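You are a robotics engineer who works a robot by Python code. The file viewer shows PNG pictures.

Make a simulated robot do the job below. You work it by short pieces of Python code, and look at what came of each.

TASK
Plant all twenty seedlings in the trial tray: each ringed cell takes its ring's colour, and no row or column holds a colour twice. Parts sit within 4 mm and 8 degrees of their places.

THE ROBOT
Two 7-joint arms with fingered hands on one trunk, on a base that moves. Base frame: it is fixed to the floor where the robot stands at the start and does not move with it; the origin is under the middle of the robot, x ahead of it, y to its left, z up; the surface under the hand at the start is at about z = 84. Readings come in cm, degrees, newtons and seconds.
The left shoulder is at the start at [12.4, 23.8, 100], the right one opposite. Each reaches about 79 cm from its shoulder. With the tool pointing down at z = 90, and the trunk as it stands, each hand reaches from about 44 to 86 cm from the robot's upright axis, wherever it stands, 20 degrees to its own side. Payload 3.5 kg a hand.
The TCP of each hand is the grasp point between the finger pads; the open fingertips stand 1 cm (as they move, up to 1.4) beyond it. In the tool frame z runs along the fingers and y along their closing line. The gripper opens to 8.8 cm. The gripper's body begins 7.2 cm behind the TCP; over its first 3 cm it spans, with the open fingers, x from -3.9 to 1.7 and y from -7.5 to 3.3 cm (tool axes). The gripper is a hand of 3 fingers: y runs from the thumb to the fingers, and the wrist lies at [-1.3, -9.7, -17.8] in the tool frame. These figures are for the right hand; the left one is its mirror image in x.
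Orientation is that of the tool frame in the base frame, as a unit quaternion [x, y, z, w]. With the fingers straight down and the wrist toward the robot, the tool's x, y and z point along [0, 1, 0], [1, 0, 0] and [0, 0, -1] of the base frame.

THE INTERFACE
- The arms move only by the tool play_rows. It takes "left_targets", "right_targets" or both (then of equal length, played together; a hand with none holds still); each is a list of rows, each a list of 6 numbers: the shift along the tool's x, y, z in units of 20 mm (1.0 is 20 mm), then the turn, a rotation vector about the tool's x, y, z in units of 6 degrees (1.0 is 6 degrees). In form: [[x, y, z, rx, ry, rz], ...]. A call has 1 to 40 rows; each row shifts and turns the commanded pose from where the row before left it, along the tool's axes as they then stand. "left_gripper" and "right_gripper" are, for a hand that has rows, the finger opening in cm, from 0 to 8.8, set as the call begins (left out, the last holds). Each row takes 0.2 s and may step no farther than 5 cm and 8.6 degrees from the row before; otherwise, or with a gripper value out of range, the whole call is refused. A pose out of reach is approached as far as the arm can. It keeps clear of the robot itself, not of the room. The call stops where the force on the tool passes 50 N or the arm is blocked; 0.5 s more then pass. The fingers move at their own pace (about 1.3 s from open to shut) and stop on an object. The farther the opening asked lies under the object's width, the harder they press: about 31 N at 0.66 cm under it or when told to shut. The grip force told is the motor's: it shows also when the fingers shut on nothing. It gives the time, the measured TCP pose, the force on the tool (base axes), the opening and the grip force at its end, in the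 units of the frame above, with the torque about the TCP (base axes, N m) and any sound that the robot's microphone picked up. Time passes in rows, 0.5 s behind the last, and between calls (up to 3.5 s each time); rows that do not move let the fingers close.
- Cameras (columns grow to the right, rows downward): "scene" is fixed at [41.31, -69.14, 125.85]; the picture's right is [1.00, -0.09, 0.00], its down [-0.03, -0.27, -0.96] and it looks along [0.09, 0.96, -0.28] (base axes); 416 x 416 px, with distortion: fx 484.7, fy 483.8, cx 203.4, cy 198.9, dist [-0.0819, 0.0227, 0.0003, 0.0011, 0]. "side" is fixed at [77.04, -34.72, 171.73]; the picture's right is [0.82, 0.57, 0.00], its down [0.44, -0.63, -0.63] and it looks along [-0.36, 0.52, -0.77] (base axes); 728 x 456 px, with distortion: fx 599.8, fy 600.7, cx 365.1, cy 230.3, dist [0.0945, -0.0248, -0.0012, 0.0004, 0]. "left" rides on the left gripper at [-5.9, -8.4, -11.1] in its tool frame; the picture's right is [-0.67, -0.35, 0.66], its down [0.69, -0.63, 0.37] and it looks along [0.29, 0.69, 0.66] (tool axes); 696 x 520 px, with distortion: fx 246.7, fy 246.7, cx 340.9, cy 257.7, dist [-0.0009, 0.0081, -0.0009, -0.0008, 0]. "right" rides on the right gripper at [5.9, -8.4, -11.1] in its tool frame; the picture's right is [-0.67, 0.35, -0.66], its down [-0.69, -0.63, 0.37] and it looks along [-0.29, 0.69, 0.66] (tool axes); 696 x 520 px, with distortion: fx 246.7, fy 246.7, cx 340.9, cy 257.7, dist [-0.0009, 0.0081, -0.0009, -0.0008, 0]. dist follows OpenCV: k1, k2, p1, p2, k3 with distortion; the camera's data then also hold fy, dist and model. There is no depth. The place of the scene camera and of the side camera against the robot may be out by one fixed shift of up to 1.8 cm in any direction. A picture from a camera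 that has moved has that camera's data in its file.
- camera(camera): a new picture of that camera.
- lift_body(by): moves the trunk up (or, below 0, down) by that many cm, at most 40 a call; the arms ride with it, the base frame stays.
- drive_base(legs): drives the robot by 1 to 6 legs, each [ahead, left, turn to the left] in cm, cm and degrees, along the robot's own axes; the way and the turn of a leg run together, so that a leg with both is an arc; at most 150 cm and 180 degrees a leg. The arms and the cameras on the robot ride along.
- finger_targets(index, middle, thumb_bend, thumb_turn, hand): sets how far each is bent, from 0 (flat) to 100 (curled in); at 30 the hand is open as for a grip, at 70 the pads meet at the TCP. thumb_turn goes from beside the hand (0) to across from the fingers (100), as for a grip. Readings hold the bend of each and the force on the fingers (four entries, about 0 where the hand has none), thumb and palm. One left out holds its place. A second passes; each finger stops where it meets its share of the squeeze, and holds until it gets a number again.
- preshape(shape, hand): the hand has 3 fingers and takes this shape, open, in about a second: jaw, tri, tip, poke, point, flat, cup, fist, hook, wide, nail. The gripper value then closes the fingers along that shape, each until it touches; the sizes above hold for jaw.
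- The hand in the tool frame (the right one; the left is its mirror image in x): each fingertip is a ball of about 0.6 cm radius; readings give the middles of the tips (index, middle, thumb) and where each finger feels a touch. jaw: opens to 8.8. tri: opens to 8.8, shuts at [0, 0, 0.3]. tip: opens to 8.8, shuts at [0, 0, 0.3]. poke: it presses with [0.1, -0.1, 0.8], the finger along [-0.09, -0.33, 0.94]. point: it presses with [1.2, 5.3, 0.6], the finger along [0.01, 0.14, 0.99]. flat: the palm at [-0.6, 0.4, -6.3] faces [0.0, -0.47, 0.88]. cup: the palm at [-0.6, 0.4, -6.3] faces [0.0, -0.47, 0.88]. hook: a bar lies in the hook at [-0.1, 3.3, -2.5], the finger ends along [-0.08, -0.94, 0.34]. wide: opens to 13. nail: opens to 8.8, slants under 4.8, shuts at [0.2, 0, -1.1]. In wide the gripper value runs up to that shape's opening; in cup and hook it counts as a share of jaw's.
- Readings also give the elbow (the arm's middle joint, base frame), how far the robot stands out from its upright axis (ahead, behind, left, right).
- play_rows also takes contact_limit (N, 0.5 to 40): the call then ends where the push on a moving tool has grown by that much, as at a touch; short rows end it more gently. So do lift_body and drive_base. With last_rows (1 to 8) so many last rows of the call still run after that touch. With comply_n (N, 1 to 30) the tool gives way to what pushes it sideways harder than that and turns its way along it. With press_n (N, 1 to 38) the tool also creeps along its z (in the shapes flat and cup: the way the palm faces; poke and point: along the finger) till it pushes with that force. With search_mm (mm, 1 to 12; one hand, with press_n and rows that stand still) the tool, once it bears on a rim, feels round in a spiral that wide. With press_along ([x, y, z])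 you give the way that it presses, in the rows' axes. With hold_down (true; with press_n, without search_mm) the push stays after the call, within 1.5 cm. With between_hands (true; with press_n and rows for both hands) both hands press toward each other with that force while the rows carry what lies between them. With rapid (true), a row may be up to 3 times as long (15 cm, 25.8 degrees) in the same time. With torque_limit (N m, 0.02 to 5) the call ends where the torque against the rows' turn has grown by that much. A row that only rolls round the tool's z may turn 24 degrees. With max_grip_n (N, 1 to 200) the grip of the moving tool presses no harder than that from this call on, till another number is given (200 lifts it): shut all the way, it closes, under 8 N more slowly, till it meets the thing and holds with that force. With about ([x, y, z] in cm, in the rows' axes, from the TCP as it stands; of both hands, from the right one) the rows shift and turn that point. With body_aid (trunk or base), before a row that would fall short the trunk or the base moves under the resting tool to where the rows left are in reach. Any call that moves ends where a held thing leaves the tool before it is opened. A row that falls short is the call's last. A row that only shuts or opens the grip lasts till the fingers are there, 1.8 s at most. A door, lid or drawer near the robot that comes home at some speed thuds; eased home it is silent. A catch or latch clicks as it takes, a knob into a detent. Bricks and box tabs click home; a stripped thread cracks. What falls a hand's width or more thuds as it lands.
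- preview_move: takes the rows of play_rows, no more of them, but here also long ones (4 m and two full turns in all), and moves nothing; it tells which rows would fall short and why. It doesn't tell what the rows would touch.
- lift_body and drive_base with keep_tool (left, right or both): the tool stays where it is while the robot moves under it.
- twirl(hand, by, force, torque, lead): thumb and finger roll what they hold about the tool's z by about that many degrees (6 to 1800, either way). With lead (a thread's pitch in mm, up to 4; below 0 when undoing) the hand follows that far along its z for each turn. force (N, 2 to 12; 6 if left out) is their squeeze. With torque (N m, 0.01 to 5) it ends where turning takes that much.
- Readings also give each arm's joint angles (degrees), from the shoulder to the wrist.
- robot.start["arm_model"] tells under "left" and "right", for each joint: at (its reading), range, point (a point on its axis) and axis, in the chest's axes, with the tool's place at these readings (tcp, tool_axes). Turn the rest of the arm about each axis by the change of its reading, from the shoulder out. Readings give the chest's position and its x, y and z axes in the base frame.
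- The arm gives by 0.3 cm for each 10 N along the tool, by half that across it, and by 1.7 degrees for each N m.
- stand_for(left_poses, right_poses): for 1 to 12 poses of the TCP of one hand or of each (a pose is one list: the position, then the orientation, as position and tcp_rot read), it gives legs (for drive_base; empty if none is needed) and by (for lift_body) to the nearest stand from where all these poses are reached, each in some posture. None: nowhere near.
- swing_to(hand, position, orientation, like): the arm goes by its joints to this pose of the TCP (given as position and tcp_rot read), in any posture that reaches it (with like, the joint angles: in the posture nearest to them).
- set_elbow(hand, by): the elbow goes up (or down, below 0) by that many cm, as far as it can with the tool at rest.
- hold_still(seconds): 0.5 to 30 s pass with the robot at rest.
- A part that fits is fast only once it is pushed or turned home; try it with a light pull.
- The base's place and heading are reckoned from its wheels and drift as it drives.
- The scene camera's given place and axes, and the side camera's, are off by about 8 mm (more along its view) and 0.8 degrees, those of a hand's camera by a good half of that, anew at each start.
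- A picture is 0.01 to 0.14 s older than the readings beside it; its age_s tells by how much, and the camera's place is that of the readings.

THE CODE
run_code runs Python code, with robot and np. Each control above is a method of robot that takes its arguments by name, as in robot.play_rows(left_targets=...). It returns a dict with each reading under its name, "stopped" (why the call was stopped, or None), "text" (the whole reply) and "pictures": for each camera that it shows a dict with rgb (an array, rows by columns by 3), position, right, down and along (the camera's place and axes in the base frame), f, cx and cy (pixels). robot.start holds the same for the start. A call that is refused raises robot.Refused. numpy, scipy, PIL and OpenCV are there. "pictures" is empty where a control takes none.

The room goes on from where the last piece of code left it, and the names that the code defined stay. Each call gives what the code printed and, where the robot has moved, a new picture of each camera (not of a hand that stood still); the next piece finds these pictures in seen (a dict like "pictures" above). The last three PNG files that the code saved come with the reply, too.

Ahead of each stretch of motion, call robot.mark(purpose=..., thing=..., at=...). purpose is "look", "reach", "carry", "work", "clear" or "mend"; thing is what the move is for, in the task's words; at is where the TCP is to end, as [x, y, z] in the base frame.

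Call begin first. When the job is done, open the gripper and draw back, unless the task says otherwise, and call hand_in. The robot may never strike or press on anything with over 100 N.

Request:
begin()

```text
The code runs in /workdir/runs/start0.
clock: 0.0
left_position: [42.43, 36.65, 115.21]
left_tcp_rot: [0.706, 0.708, 0.0, 0.0]
left_force: [0.5, 0.3, 0.9]
left_wrist_torque: [0.01, -0.02, -0.01]
left_gripper_width: 8.77
left_grasp_force: 0.0
left_shape: jaw
left_bend: [30.0, 30.0, 30.0, 97.0]
left_finger forces: [0.1, 0.0, 0.0, 0.0, 0.0, 0.0]
left_fingertips: [[-0.49, 4.91, 0.23], [1.01, 5.02, 0.31], [-0.02, -4.95, 0.1]]
left_joint angles: [55.9, 140.8, -7.8, 102.4, 157.8, -88.9, 44.3]
left_elbow: [6.98, 44.53, 121.74]
right_position: [40.48, 1.45, 112.7]
right_tcp_rot: [0.707, 0.707, 0.0, -0.001]
right_force: [0.3, -0.5, -0.6]
right_wrist_torque: [-0.01, 0.0, 0.02]
right_gripper_width: 8.73
right_grasp_force: 0.1
right_shape: jaw
right_bend: [30.0, 30.0, 30.0, 97.0]
right_finger forces: [0.1, 0.1, 0.0, 0.0, 0.1, 0.0]
right_fingertips: [[0.51, 4.92, 0.2], [-0.9, 5.04, 0.29], [0.01, -5.05, 0.11]]
right_joint angles: [160.7, 49.8, -81.2, 105.4, -109.5, 113.6, -127.4]
right_elbow: [29.71, -28.46, 127.19]
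trunk travel left (down, up): [-10.0, 35.5]
robot x, y, heading: [0.29, -0.08, 0.1]
stands out: [48.8, 24.1, 52.1, 33.5]
chest position: [7.06, 0.18, 100.98]
chest axes: [[0.9451, -0.0004, -0.3267], [0.0, 1.0, -0.0012], [0.3267, 0.0011, 0.9451]]
at 0 s; pictures: scene, right, left, side
```

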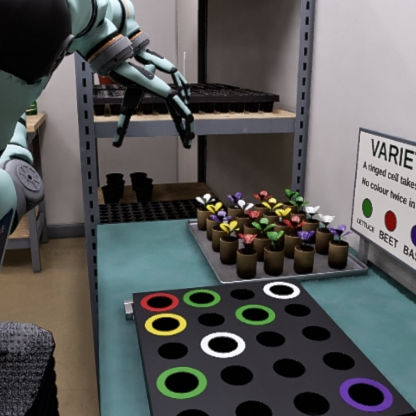

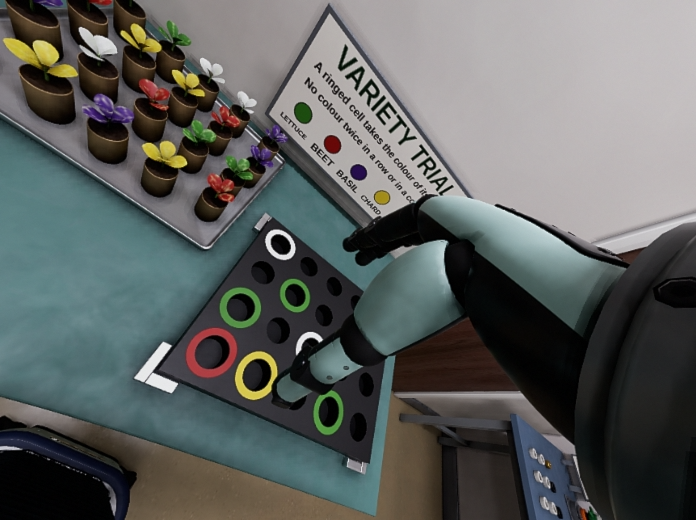

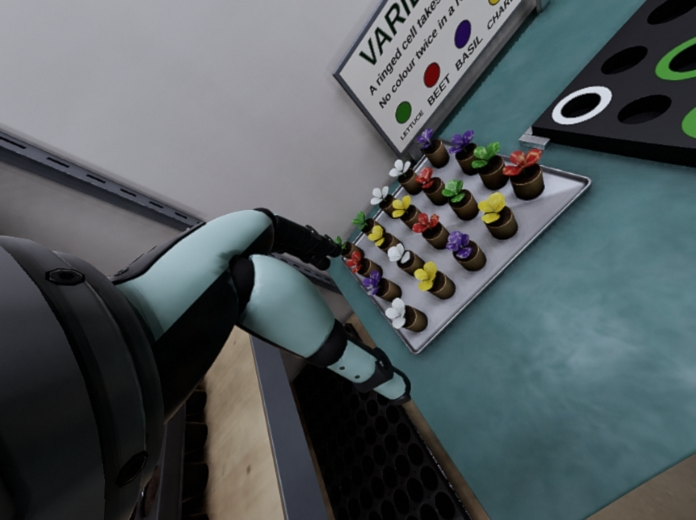

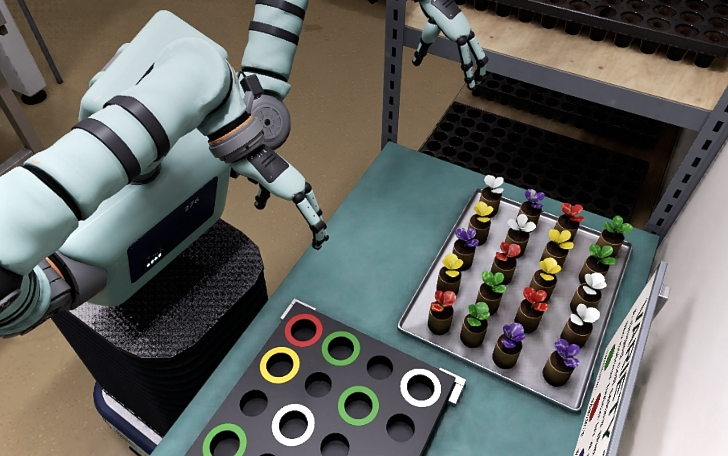

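```python
import numpy as np, cv2, os, json
from PIL import Image
S=robot.start
print(S.keys())
for k,p in S['pictures'].items():
    print(k,{a:(b if a!='rgb' else b.shape) for a,b in p.items()})
print(S['arm_model'])
def save(rgb,name,sc=2,box=None):
    im=Image.fromarray(rgb)
    if box: im=im.crop(box)
    im=im.resize((int(im.width*sc),int(im.height*sc)),Image.LANCZOS); im.save(name)
save(S['pictures']['scene']['rgb'],'scene.png',4,(100,170,416,416))
save(S['pictures']['side']['rgb'],'side.png',3,(190,160,700,456))
save(S['pictures']['right']['rgb'],'right.png',3,(0,0,460,500))
print(os.getcwd())
```

```text
dict_keys(['stopped', 'text', 'clock', 'left_position', 'left_tcp_rot', 'left_force', 'left_wrist_torque', 'left_gripper_width', 'left_grasp_force', 'left_shape', 'left_bend', 'left_finger forces', 'left_fingertips', 'left_joint angles', 'left_elbow', 'right_position', 'right_tcp_rot', 'right_force', 'right_wrist_torque', 'right_gripper_width', 'right_grasp_force', 'right_shape', 'right_bend', 'right_finger forces', 'right_fingertips', 'right_joint angles', 'right_elbow', 'trunk travel left (down, up)', 'robot x, y, heading', 'stands out', 'chest position', 'chest axes', 'pictures', 'arm_model'])
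scene {'position': array([ 41.31, -69.14, 125.85]), 'right': array([ 0.9955, -0.0949,  0.    ]), 'down': array([-0.0262, -0.2743, -0.9613]), 'along': array([ 0.0913,  0.9569, -0.2756]), 'f': 484.7, 'cx': 203.4, 'cy': 198.9, 'fy': 483.8, 'dist': array([-0.0819,  0.0227,  0.0003,  0.0011,  0.    ]), 'model': 'radial', 'age_s': 0.094, 'rgb': (416, 416, 3)}
right {'position': array([ 32.02,   7.19, 123.84]), 'right': array([ 0.3502, -0.6679,  0.6567]), 'down': array([-0.6292, -0.6871, -0.3634]), 'along': array([ 0.6939, -0.286 , -0.6609]), 'f': 246.7, 'cx': 340.9, 'cy': 257.7, 'fy': 246.7, 'dist': array([-0.0009,  0.0081, -0.0009, -0.0008,  0.    ]), 'model': 'radial', 'age_s': 0.022, 'rgb': (520, 696, 3)}
left {'position': array([ 33.98,  30.94, 126.4 ]), 'right': array([-0.3494, -0.6714, -0.6536]), 'down': array([-0.6315,  0.684 , -0.3652]), 'along': array([ 0.6923,  0.2851, -0.6629]), 'f': 246.7, 'cx': 340.9, 'cy': 257.7, 'fy': 246.7, 'dist': array([-0.0009,  0.0081, -0.0009, -0.0008,  0.    ]), 'model': 'radial', 'age_s': 0.028, 'rgb': (520, 696, 3)}
side {'position': array([ 77.04, -34.72, 171.73]), 'right': array([0.8189, 0.574 , 0.    ]), 'down': array([ 0.4442, -0.6337, -0.6333]), 'along': array([-0.3635,  0.5186, -0.7739]), 'f': 599.8, 'cx': 365.1, 'cy': 230.3, 'fy': 600.7, 'dist': array([ 0.0945, -0.0248, -0.0012,  0.0004,  0.    ]), 'model': 'radial', 'age_s': 0.098, 'rgb': (456, 728, 3)}
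{'left': {'at': [55.94, 140.8, -7.78, 102.42, 157.8, -88.87, 44.3], 'range': [[-66.0, 170.0], [-23.0, 147.0], [-147.0, 147.0], [2.0, 144.0], [-164.0, 164.0], [-164.0, 164.0], [-172.0, 172.0]], 'point': [[3.63, 17.18, 0.06], [5.28, 23.66, 0.91], [1.11, 30.02, 5.8], [-6.73, 44.4, 19.37], [-0.95, 43.54, 26.98], [13.24, 37.69, 38.92], [17.81, 37.7, 35.86]], 'axis': [[0.0014, -0.955, -0.2966], [0.5576, -0.2455, 0.793], [0.4606, -0.7033, -0.5416], [0.6088, 0.6943, -0.3839], [-0.7299, 0.3006, -0.6139], [-0.7514, -0.6203, -0.225], [-0.8312, -0.0012, 0.556]], 'slides': [False, False, False, False, False, False, False], 'tcp': [28.24, 36.45, 25.31], 'tool_axes': [[-0.001, 1.0, 0.0007], [0.9443, 0.0007, 0.3292], [0.3292, 0.001, -0.9443]]}, 'right': {'at': [160.65, 49.78, -81.21, 105.41, -109.49, 113.64, -127.37], 'range': [[-66.0, 170.0], [-23.0, 147.0], [-147.0, 147.0], [2.0, 144.0], [-164.0, 164.0], [-164.0, 164.0], [-172.0, 172.0]], 'point': [[3.64, -17.42, 0.02], [4.29, -23.02, 3.71], [6.79, -25.55, 12.02], [12.7, -28.7, 32.21], [13.1, -19.61, 35.25], [12.25, -0.2, 35.81], [16.82, -0.19, 32.75]], 'axis': [[-0.0006, -0.9557, 0.2944], [0.9446, -0.0972, -0.3135], [0.2762, -0.2806, 0.9192], [-0.9606, -0.0498, 0.2735], [-0.0435, 0.9986, 0.0289], [0.0316, 0.5269, -0.8494], [0.8306, 0.0018, -0.5568]], 'slides': [False, False, False, False, False, False, False], 'tcp': [27.24, 1.11, 22.2], 'tool_axes': [[-0.0011, 1.0, 0.0015], [0.9446, 0.0006, 0.3283], [0.3283, 0.0018, -0.9446]]}}
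/workdir/runs/start0
at 0 s; pictures: scene.png, side.png, right.png
```

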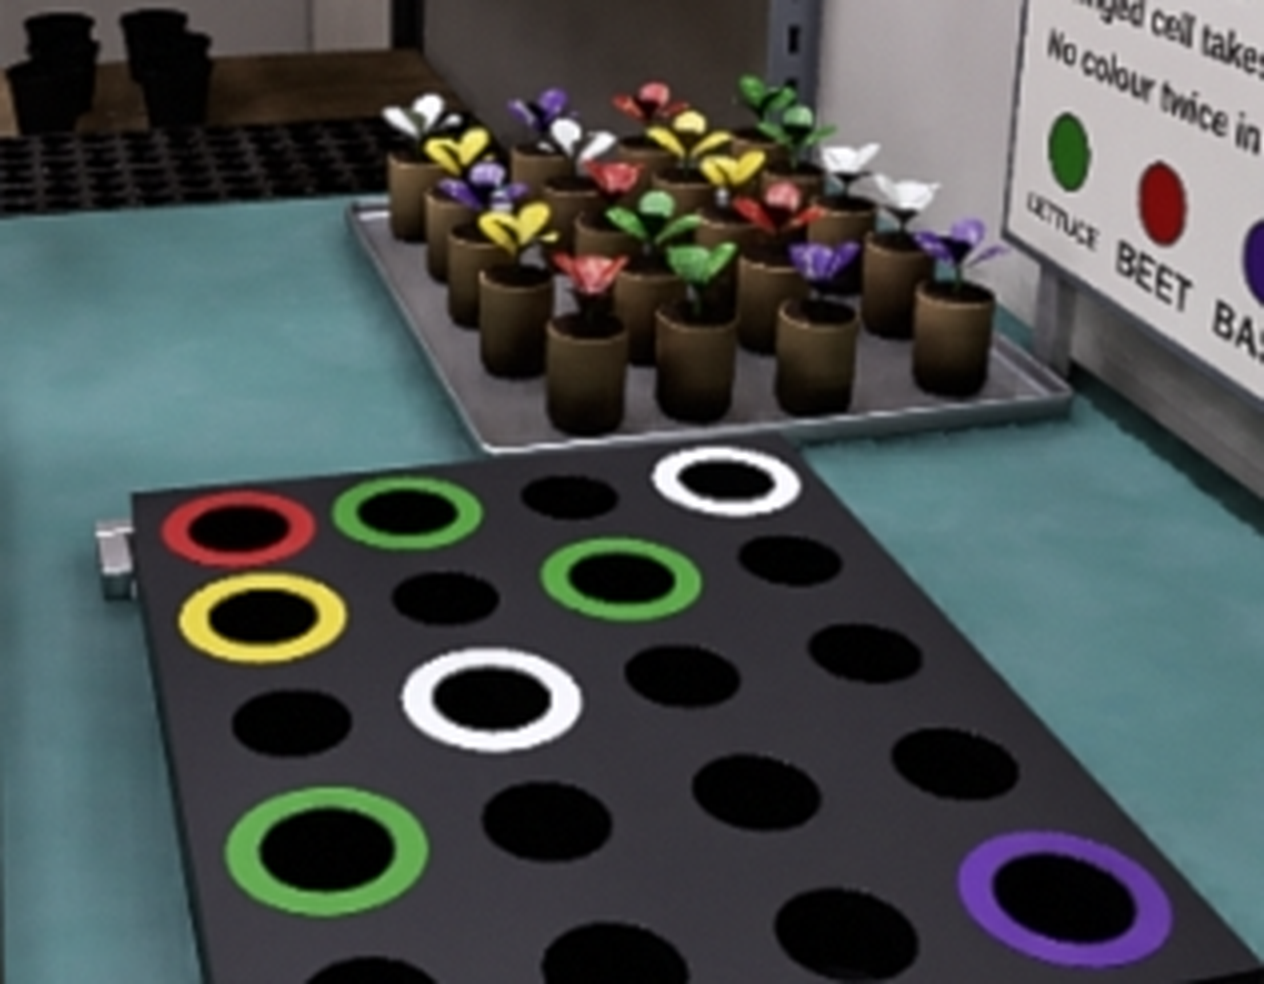

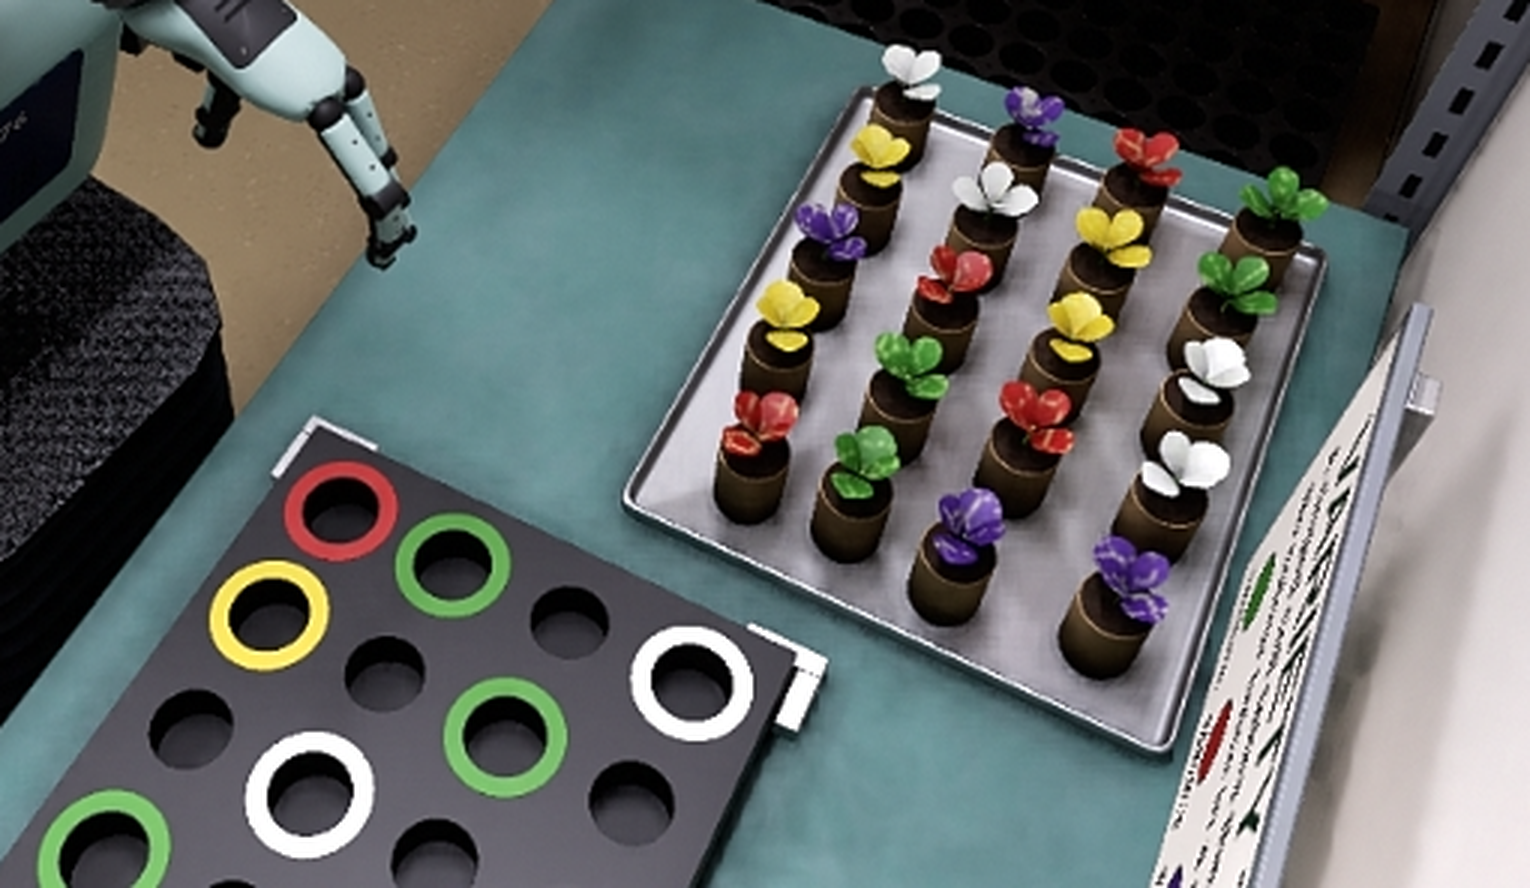

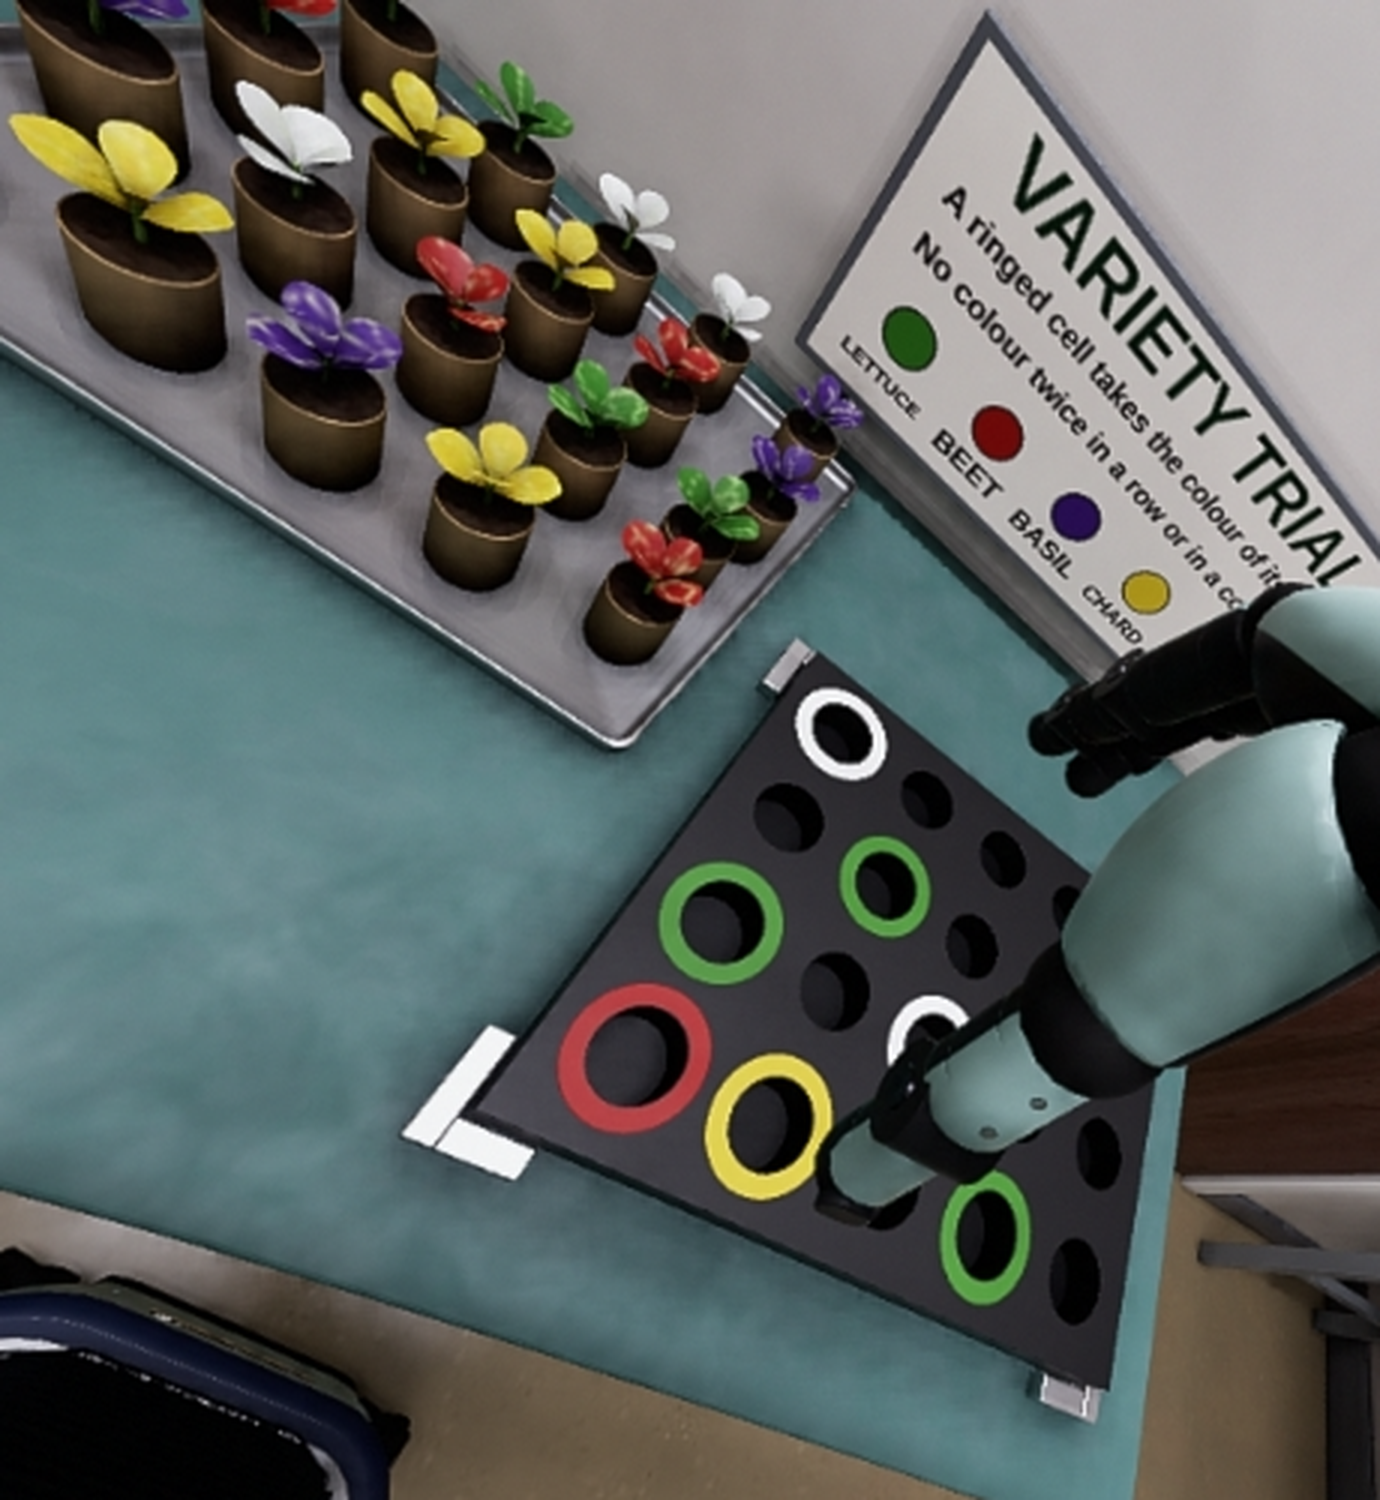

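```python
import itertools
given={(0,0):'R',(1,0):'G',(3,0):'W',(0,1):'Y',(2,1):'G',(1,2):'W',(0,3):'G',(3,4):'P'}
cols=[[p for p in itertools.permutations('GRPYW') if all(p[j]==c for (ii,j),c in given.items() if ii==i)] for i in range(4)]
sols=[]
for a in cols[0]:
  for b in cols[1]:
    if any(x==y for x,y in zip(a,b)): continue
    for c in cols[2]:
      if any(x==z or y==z for x,y,z in zip(a,b,c)): continue
      for d in cols[3]:
        if any(w in (x,y,z) for x,y,z,w in zip(a,b,c,d)): continue
        sols.append((a,b,c,d))
print(len(sols))
for s in sols[:10]:
    print([''.join(s[i][j] for i in range(4)) for j in range(5)])
P0={}
for cam in ['scene','side','left','right']:
    ims=[]
    for k in range(4):
        r=robot.camera(camera=cam)
        p=r['pictures'][cam]
        ims.append(p['rgb'].astype(float))
    p=dict(p); p['rgb']=np.mean(ims,0).round().astype(np.uint8); P0[cam]=p
    print(cam,p['position'],np.std(ims,0).mean(), r.get('clock'))
save(P0['left']['rgb'],'left.png',4,(320,60,696,370))
save(P0['side']['rgb'],'side.png',5,(390,165,650,420))
```

```text
1
['RGPW', 'YPGR', 'PWYG', 'GRWY', 'WYRP']
scene [ 41.31 -69.14 125.85] 0.5986832620619059 None
side [ 77.04 -34.72 171.73] 0.5985862685433424 None
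left [ 33.98  30.94 126.4 ] 5.190822731723145 None
right [ 32.02   7.19 123.84] 2.4189896120742502 None
at 0 s; pictures: left.png, side.png
```

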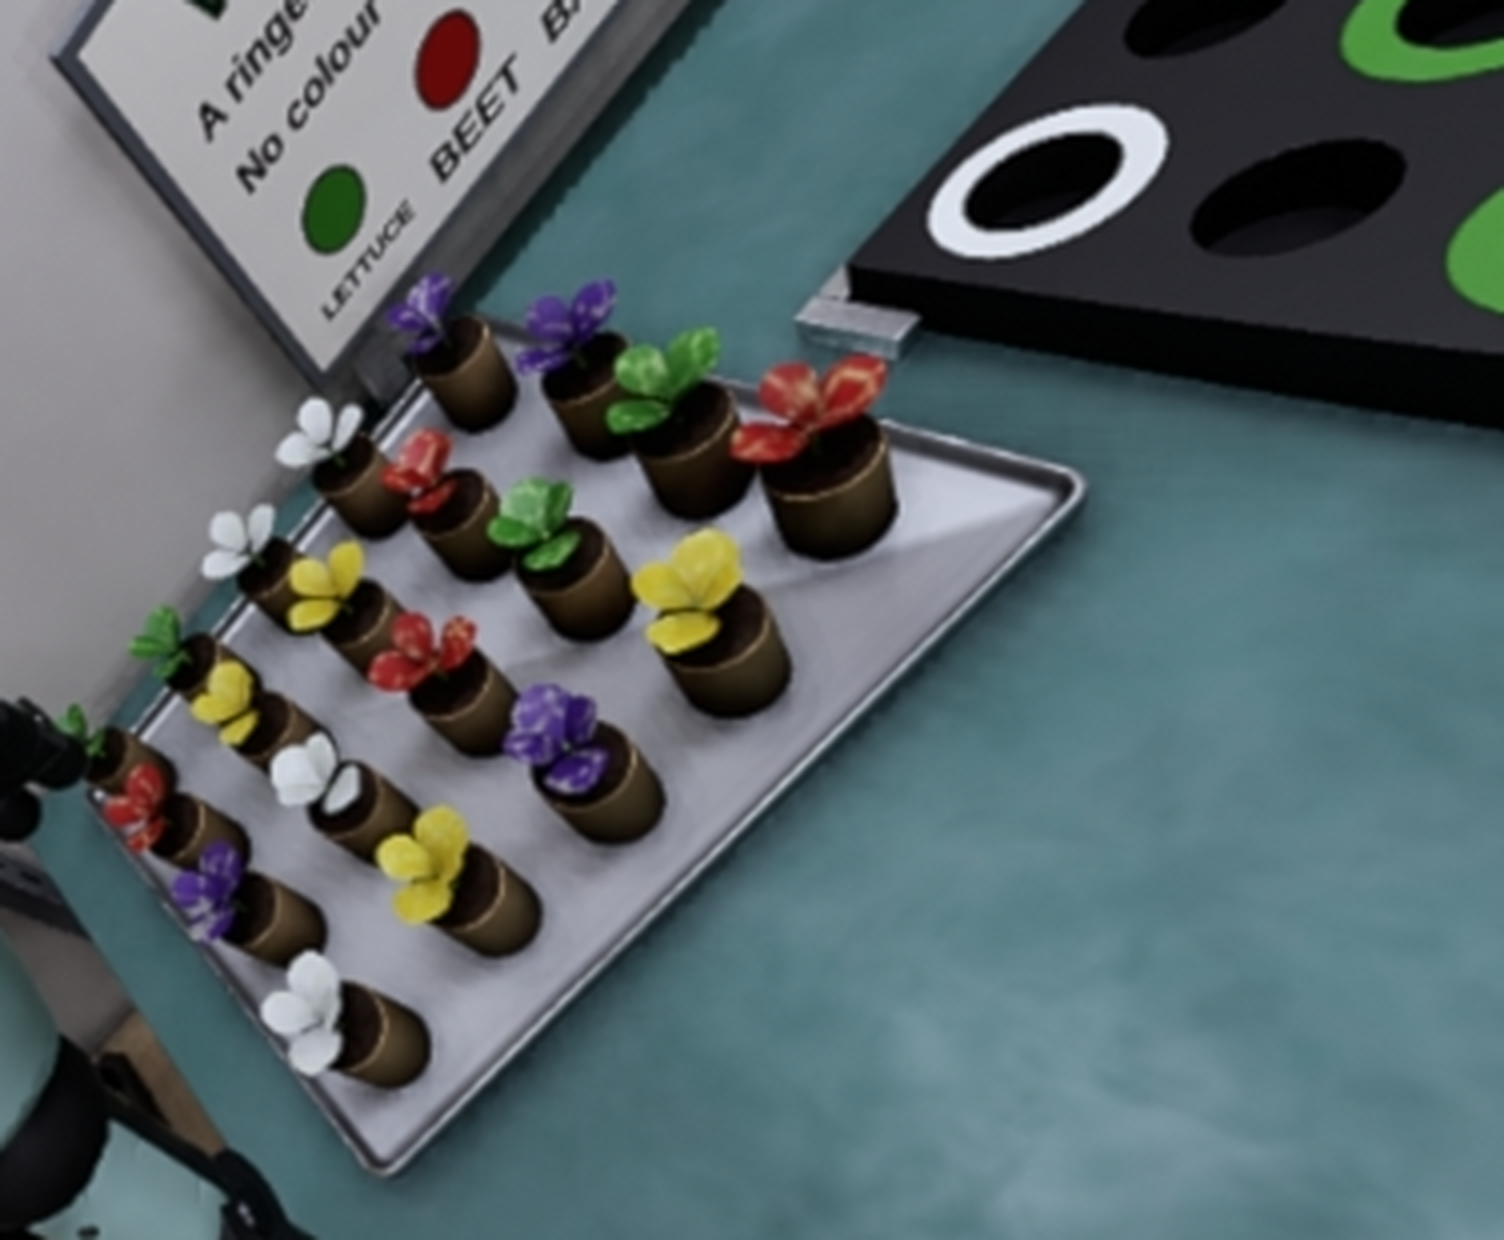

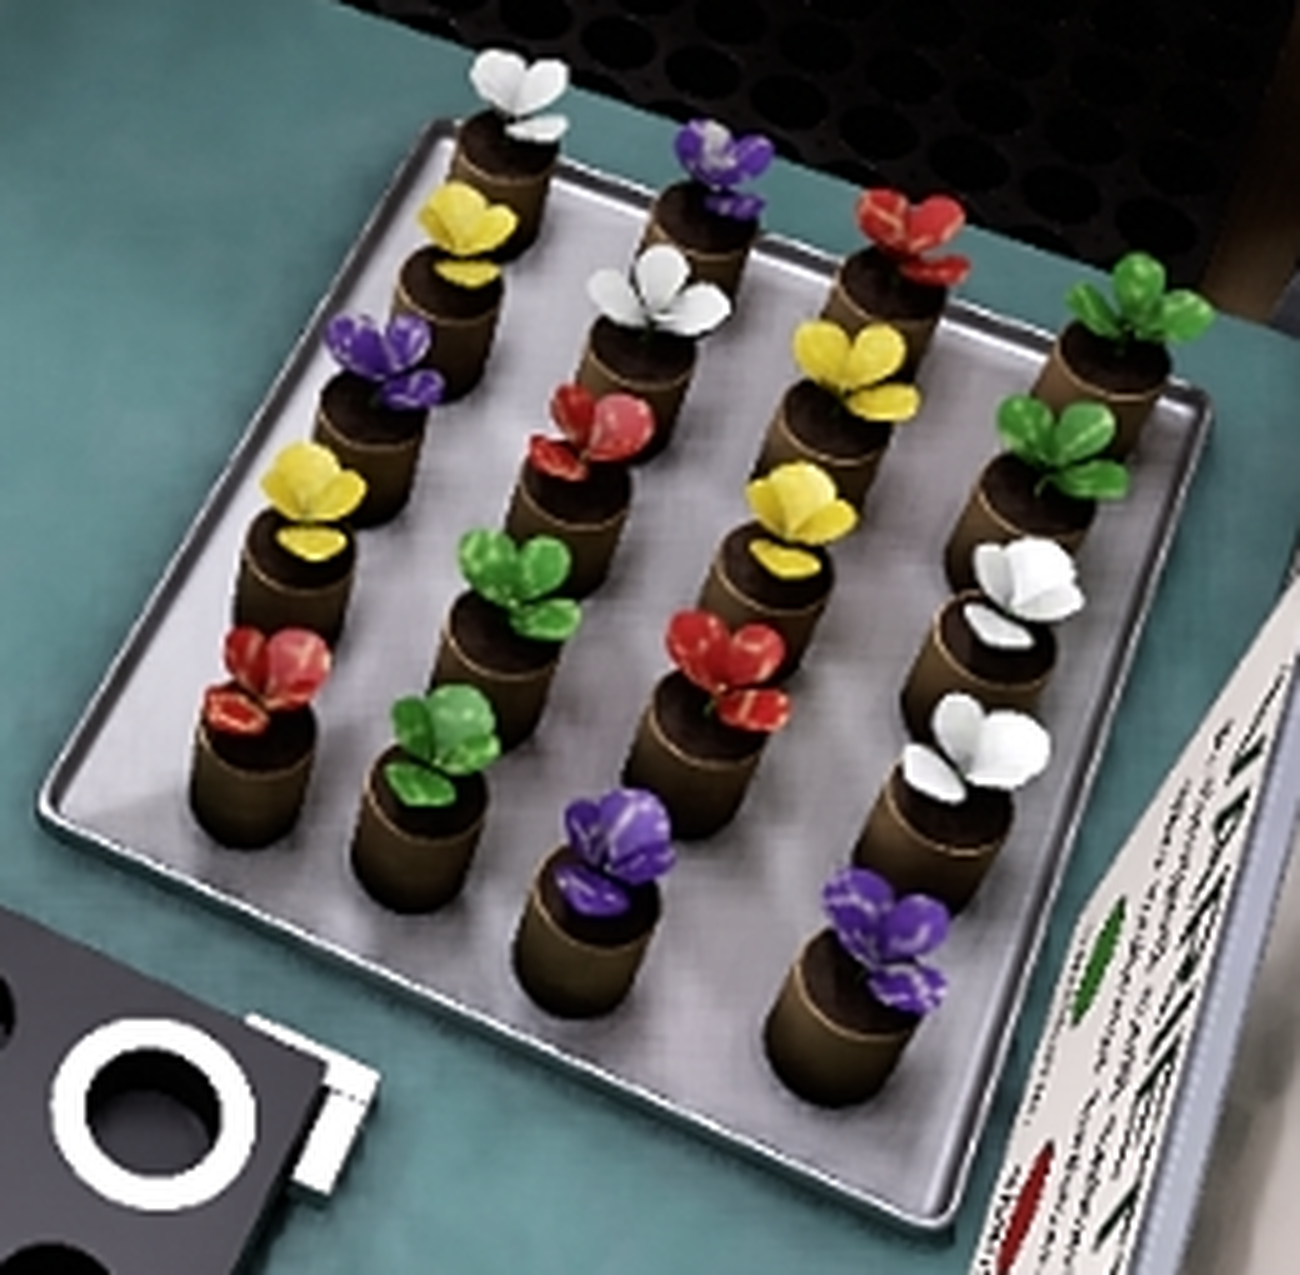

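```python
from scipy.spatial.transform import Rotation as Rot
from scipy.optimize import least_squares
from scipy import ndimage as ndi
SOL=['RGPW','YPGR','PWYG','GRWY','WYRP']
def camof(p):
    R=np.array([p['right'],p['down'],p['along']],float).T
    U,_,Vt=np.linalg.svd(R); R=U@Vt
    return dict(R=R,t=np.array(p['position'],float),K=(p['f'],p.get('fy',p['f']),p['cx'],p['cy']),d=np.array(p['dist'],float))
def proj(c,X):
    X=np.asarray(X,float); Y=(X-c['t'])@c['R']
    x=Y[...,0]/Y[...,2]; y=Y[...,1]/Y[...,2]
    k1,k2,p1,p2,k3=c['d']; r2=x*x+y*y; f=1+k1*r2+k2*r2**2+k3*r2**3
    xd=x*f+2*p1*x*y+p2*(r2+2*x*x); yd=y*f+p1*(r2+2*y*y)+2*p2*x*y
    fx,fy,cx,cy=c['K']
    return np.stack([fx*xd+cx,fy*yd+cy],-1)
def ray(c,uv):
    uv=np.asarray(uv,float); fx,fy,cx,cy=c['K']
    xd=(uv[...,0]-cx)/fx; yd=(uv[...,1]-cy)/fy; x=xd.copy(); y=yd.copy()
    k1,k2,p1,p2,k3=c['d']
    for _ in range(25):
        r2=x*x+y*y; f=1+k1*r2+k2*r2**2+k3*r2**3
        x,y=(xd-2*p1*x*y-p2*(r2+2*x*x))/f,(yd-p1*(r2+2*y*y)-2*p2*x*y)/f
    d=np.stack([x,y,np.ones_like(x)],-1)@c['R'].T
    return d/np.linalg.norm(d,axis=-1,keepdims=True)
def onz(c,uv,z):
    d=ray(c,uv); return c['t']+d*((z-c['t'][2])/d[...,2])[...,None]
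def tri(obs):
    A=np.zeros((3,3)); b=np.zeros(3)
    for c,uv in obs:
        d=ray(c,uv); M=np.eye(3)-np.outer(d,d); A+=M; b+=M@c['t']
    X=np.linalg.solve(A,b); return X,[np.round(proj(c,X)-uv,1) for c,uv in obs]
C0={k:camof(p) for k,p in P0.items()}
sc=lambda u,v:(100+u/4-.5,170+v/4-.5); sd=lambda u,v:(190+u/3-.5,160+v/3-.5); rt=lambda u,v:(u/3-.5,v/3-.5); lf=lambda u,v:(320+u/4-.5,60+v/4-.5)
cellobs={(0,0):dict(scene=sc(239,528),side=sd(341,510),right=rt(636,1057)),
(1,0):dict(scene=sc(407,512),side=sd(453,565),right=rt(721,922)),
(2,0):dict(scene=sc(569,497),side=sd(569,622),right=rt(789,817),left=lf(1298,197)),
(3,0):dict(scene=sc(726,481),side=sd(692,683),right=rt(842,733),left=lf(1045,181)),
(0,1):dict(scene=sc(263,616),side=sd(269,614),right=rt(770,1126)),
(2,1):dict(scene=sc(621,578),side=sd(505,737),right=rt(885,886)),
(3,1):dict(scene=sc(790,560),side=sd(631,802),right=rt(927,799)),
(0,3):dict(scene=sc(327,850),side=sd(104,856),right=rt(985,1238)),
}
for k,o in cellobs.items():
    X,e=tri([(C0[c],np.array(uv)) for c,uv in o.items()]); print(k,X.round(2),e)
    print('   ',[ (c,onz(C0[c],np.array(uv),87).round(1)[:2]) for c,uv in o.items()])
sd5=lambda u,v:(390+u/5-.5,165+v/5-.5)
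o=dict(scene=sc(587,329),side=sd5(257,728),right=rt(637,590),left=lf(826,455))
print(tri([(C0[c],np.array(uv)) for c,uv in o.items()]))
o=dict(scene=sc(490,447),side=sd5(44,810),right=rt(620,742),left=lf(1080,485))
print(tri([(C0[c],np.array(uv)) for c,uv in o.items()]))
```

```text
(0, 0) [40.85  0.33 88.14] [array([-0.1,  5.3]), array([ 2.3, -7.3]), array([6.4, 0.3])]
    [('scene', array([40.9,  4.2])), ('side', array([40.9, -0.5])), ('right', array([40.7,  0.8]))]
(1, 0) [47.64  1.17 88.05] [array([-0.1,  5.4]), array([ 2.4, -7.5]), array([5.5, 0.6])]
    [('scene', array([48.,  5.])), ('side', array([47.7,  0.4])), ('right', array([47.7,  1.7]))]
(2, 0) [54.36  2.   87.92] [array([-0.5,  5.6]), array([ 2.3, -7.4]), array([3.9, 1.4]), array([-2. , -1.2])]
    [('scene', array([55.1,  5.7])), ('side', array([54.5,  1.2])), ('right', array([54.6,  2.5])), ('left', array([54.5,  1.4]))]
(3, 0) [61.16  2.79 87.89] [array([-0.7,  5.6]), array([ 2. , -7.6]), array([3.6, 1.6]), array([-2.5, -0.9])]
    [('scene', array([62.3,  6.5])), ('side', array([61.4,  2. ])), ('right', array([61.6,  3.4])), ('left', array([61.4,  2.2]))]
(0, 1) [41.67 -6.45 88.07] [array([-0. ,  5.8]), array([ 2.7, -7.2]), array([5.4, 0.2])]
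    [('scene', array([41.7, -3. ])), ('side', array([41.7, -7.3])), ('right', array([41.6, -6.1]))]
(2, 1) [55.29 -4.81 87.96] [array([0.1, 5.8]), array([ 2.9, -7.5]), array([4.2, 0.7])]
    [('scene', array([56. , -1.4])), ('side', array([55.4, -5.6])), ('right', array([55.4, -4.4]))]
(3, 1) [62.11 -3.98 87.96] [array([0. , 5.2]), array([ 3.3, -7.2]), array([3.7, 1.1])]
    [('scene', array([63.1, -0.7])), ('side', array([62.1, -4.8])), ('right', array([62.5, -3.5]))]
(0, 3) [ 43.34 -20.07  87.93] [array([0.3, 7.2]), array([ 3.2, -7.4]), array([ 4.1, -0.1])]
    [('scene', array([ 43.4, -17.4])), ('side', array([ 43.3, -20.9])), ('right', array([ 43.2, -20. ]))]
(array([57.25927965, 15.03761129, 89.93726006]), [array([-1.3,  5. ]), array([ 1.4, -8. ]), array([6.6, 2.7]), array([-2.8, -0.5])])
(array([52.28120601, 10.70263392, 86.03992546]), [array([-0.3,  5.4]), array([ 2., -8.]), array([4.3, 1.5]), array([-0.8, -2. ])])
at 0 s; pictures: none, as the robot has not moved
```

```python
CAMS=['scene','side','left','right']
def corr(c,q):
    c=dict(c); c['t']=c['t']+c['R']@q[:3]; c['R']=c['R']@Rot.from_rotvec(np.radians(q[3:6])).as_matrix(); return c
def cellxy(T,i,j):
    a=np.radians(T[2]); ex=np.array([np.cos(a),np.sin(a)]); ey=np.array([np.sin(a),-np.cos(a)])
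    return np.array(T[:2])+ex*T[3]*i+ey*T[4]*j
potpx={ # rim centres in the 5x side crop; (col,row) row 0 = nearest the trial tray
(0,0):(257,730),(1,0):(428,784),(2,0):(597,889),(3,0):(857,974),
(0,1):(299,549),(1,1):(503,632),(2,1):(712,713),(3,1):(947,799),
(0,2):(372,406),(1,2):(574,485),(2,2):(775,562),(3,2):(994,636),
(0,3):(450,281),(1,3):(641,349),(2,3):(835,420),(3,3):(1037,492),
(0,4):(508,143),(1,4):(704,215),(2,4):(893,281),(3,4):(1112,354)}
POTCOL={}
for c,s in enumerate(['RYPYW','GGRWP','PRYYR','PWWGG']):
    for r_,ch in enumerate(s): POTCOL[(c,r_)]=ch
potobs={k:dict(side=sd5(*v)) for k,v in potpx.items()}
for k,v in {(0,0):(587,327),(1,0):(696,316),(2,0):(816,309),(3,0):(954,292),(0,1):(515,277)}.items(): potobs[k]['scene']=sc(*v)
for k,v in {(0,0):(637,592),(0,1):(481,503),(0,2):(324,387),(0,3):(140,238),(1,3):(294,197),(1,2):(453,327),(2,3):(418,171),(3,3):(510,157),(1,1):(583,440)}.items(): potobs[k]['right']=rt(*v)
for k,v in {(0,0):(826,457),(0,1):(709,627),(0,2):(584,762),(0,4):(365,1017),(3,0):(452,350),(1,1):(560,556)}.items(): potobs[k]['left']=lf(*v)
PK=sorted(potpx)
SIG={'scene':[1.0,1.0,1.2,.5,.5,.5],'side':[1.0,1.0,1.2,.5,.5,.5],'left':[.25,.25,.35,.3,.3,.3],'right':[.25,.25,.35,.3,.3,.3]}
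def f(x):
    Q=x[:24].reshape(4,6); T=x[24:30]; zr=x[30]; PP=x[31:].reshape(-1,2)
    C={c:corr(C0[c],Q[n]) for n,c in enumerate(CAMS)}
    r=[Q[n]/SIG[c] for n,c in enumerate(CAMS)]
    for k,o in cellobs.items():
        X=np.r_[cellxy(T,*k),T[5]]
        for c,uv in o.items(): r.append((proj(C[c],X)-uv)/.5)
    for n,k in enumerate(PK):
        X=np.r_[PP[n],zr]
        for c,uv in potobs[k].items(): r.append((proj(C[c],X)-uv)/.7)
    return np.concatenate(r)
x0=np.r_[np.zeros(24),40.8,.3,7,6.85,6.85,88,90,np.concatenate([onz(C0['side'],np.array(potobs[k]['side']),89)[:2] for k in PK])]
s=least_squares(f,x0,loss='soft_l1'); x=s.x
np.set_printoptions(suppress=True,precision=2,linewidth=150)
print(x[:24].reshape(4,6)); print(x[24:31]); 
for k,p in zip(PK,x[31:].reshape(-1,2)): print(k,POTCOL[k],p)
print(np.abs(f(x)).max(),np.sqrt((f(x)**2).mean()))
Q={c:x[6*n:6*n+6].copy() for n,c in enumerate(CAMS)}; T=x[24:30].copy(); ZR=x[30]; POT={k:p.copy() for k,p in zip(PK,x[31:].reshape(-1,2))}
def circ(xy,z,r,n=48):
    a=np.linspace(0,2*np.pi,n,endpoint=False); return np.stack([xy[0]+r*np.cos(a),xy[1]+r*np.sin(a),np.full(n,z)],-1)
def overlay(rgb,c,curves,name,sc=3,box=None,pts=()):
    if box is None: box=(0,0,rgb.shape[1],rgb.shape[0])
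    im=np.array(Image.fromarray(rgb).crop(box).resize((int((box[2]-box[0])*sc),int((box[3]-box[1])*sc)),Image.LANCZOS))
    for X in curves:
        if ((X-c['t'])@c['R'])[:,2].min()<1: continue
        uv=(proj(c,X)-box[:2]+.5)*sc-.5
        if np.abs(uv).max()>1e4: continue
        for u in uv: cv2.circle(im,(int(round(u[0])),int(round(u[1]))),1,(0,255,255),-1)
    for X in pts:
        u=(proj(c,np.array(X))-box[:2]+.5)*sc-.5; cv2.drawMarker(im,(int(u[0]),int(u[1])),(255,0,255),cv2.MARKER_CROSS,12,1)
    if name: Image.fromarray(im).save(name)
    return im
def tips(r,h):
    R=Rot.from_quat(r[h+'_tcp_rot']).as_matrix(); return np.array(r[h+'_position'])+np.array(r[h+'_fingertips'])@R.T
cur=[circ(cellxy(T,i,j),T[5],1.85,24) for i in range(4) for j in range(5)]+[circ(p,ZR,1.7,24) for p in POT.values()]+[circ(p,ZR-4.5,1.7,16) for p in POT.values()]
tp=list(tips(S,'right'))+list(tips(S,'left'))
overlay(P0['side']['rgb'],corr(C0['side'],Q['side']),cur,'side.png',3,(190,0,700,456),tp)
overlay(P0['right']['rgb'],corr(C0['right'],Q['right']),cur,'right.png',3,(0,0,460,500),tp[:3])
overlay(P0['scene']['rgb'],corr(C0['scene'],Q['scene']),cur,'scene.png',4,(100,80,416,416),tp);
```

```text
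[[-0.21  0.7   0.86 -0.47  0.03 -0.25]
 [ 0.53 -0.93  0.89 -0.01 -0.02  0.05]
 [-0.27  0.08 -0.11 -0.16 -0.22  0.02]
 [ 0.13  0.24  0.54 -0.05  0.14  0.27]]
[40.84  0.58  6.75  6.81  6.8  87.6  89.53]
(0, 0) R [57.31 15.2 ]
(0, 1) Y [55.02 22.02]
(0, 2) P [54.17 28.47]
(0, 3) Y [53.75 35.05]
(0, 4) W [52.18 41.76]
(1, 0) G [62.84 16.37]
(1, 1) G [62.09 22.88]
(1, 2) R [61.33 29.56]
(1, 3) W [60.48 36.26]
(1, 4) P [59.61 43.1 ]
(2, 0) P [68.74 16.14]
(2, 1) R [68.89 23.88]
(2, 2) Y [68.08 30.42]
(2, 3) Y [67.25 37.12]
(2, 4) R [66.37 44.  ]
(3, 0) P [76.25 17.93]
(3, 1) W [76.06 25.17]
(3, 2) W [74.95 31.74]
(3, 3) G [73.84 37.96]
(3, 4) G [73.78 45.12]
4.40970641601325 0.6910581060064745
at 0 s; pictures: side.png, right.png, scene.png
```

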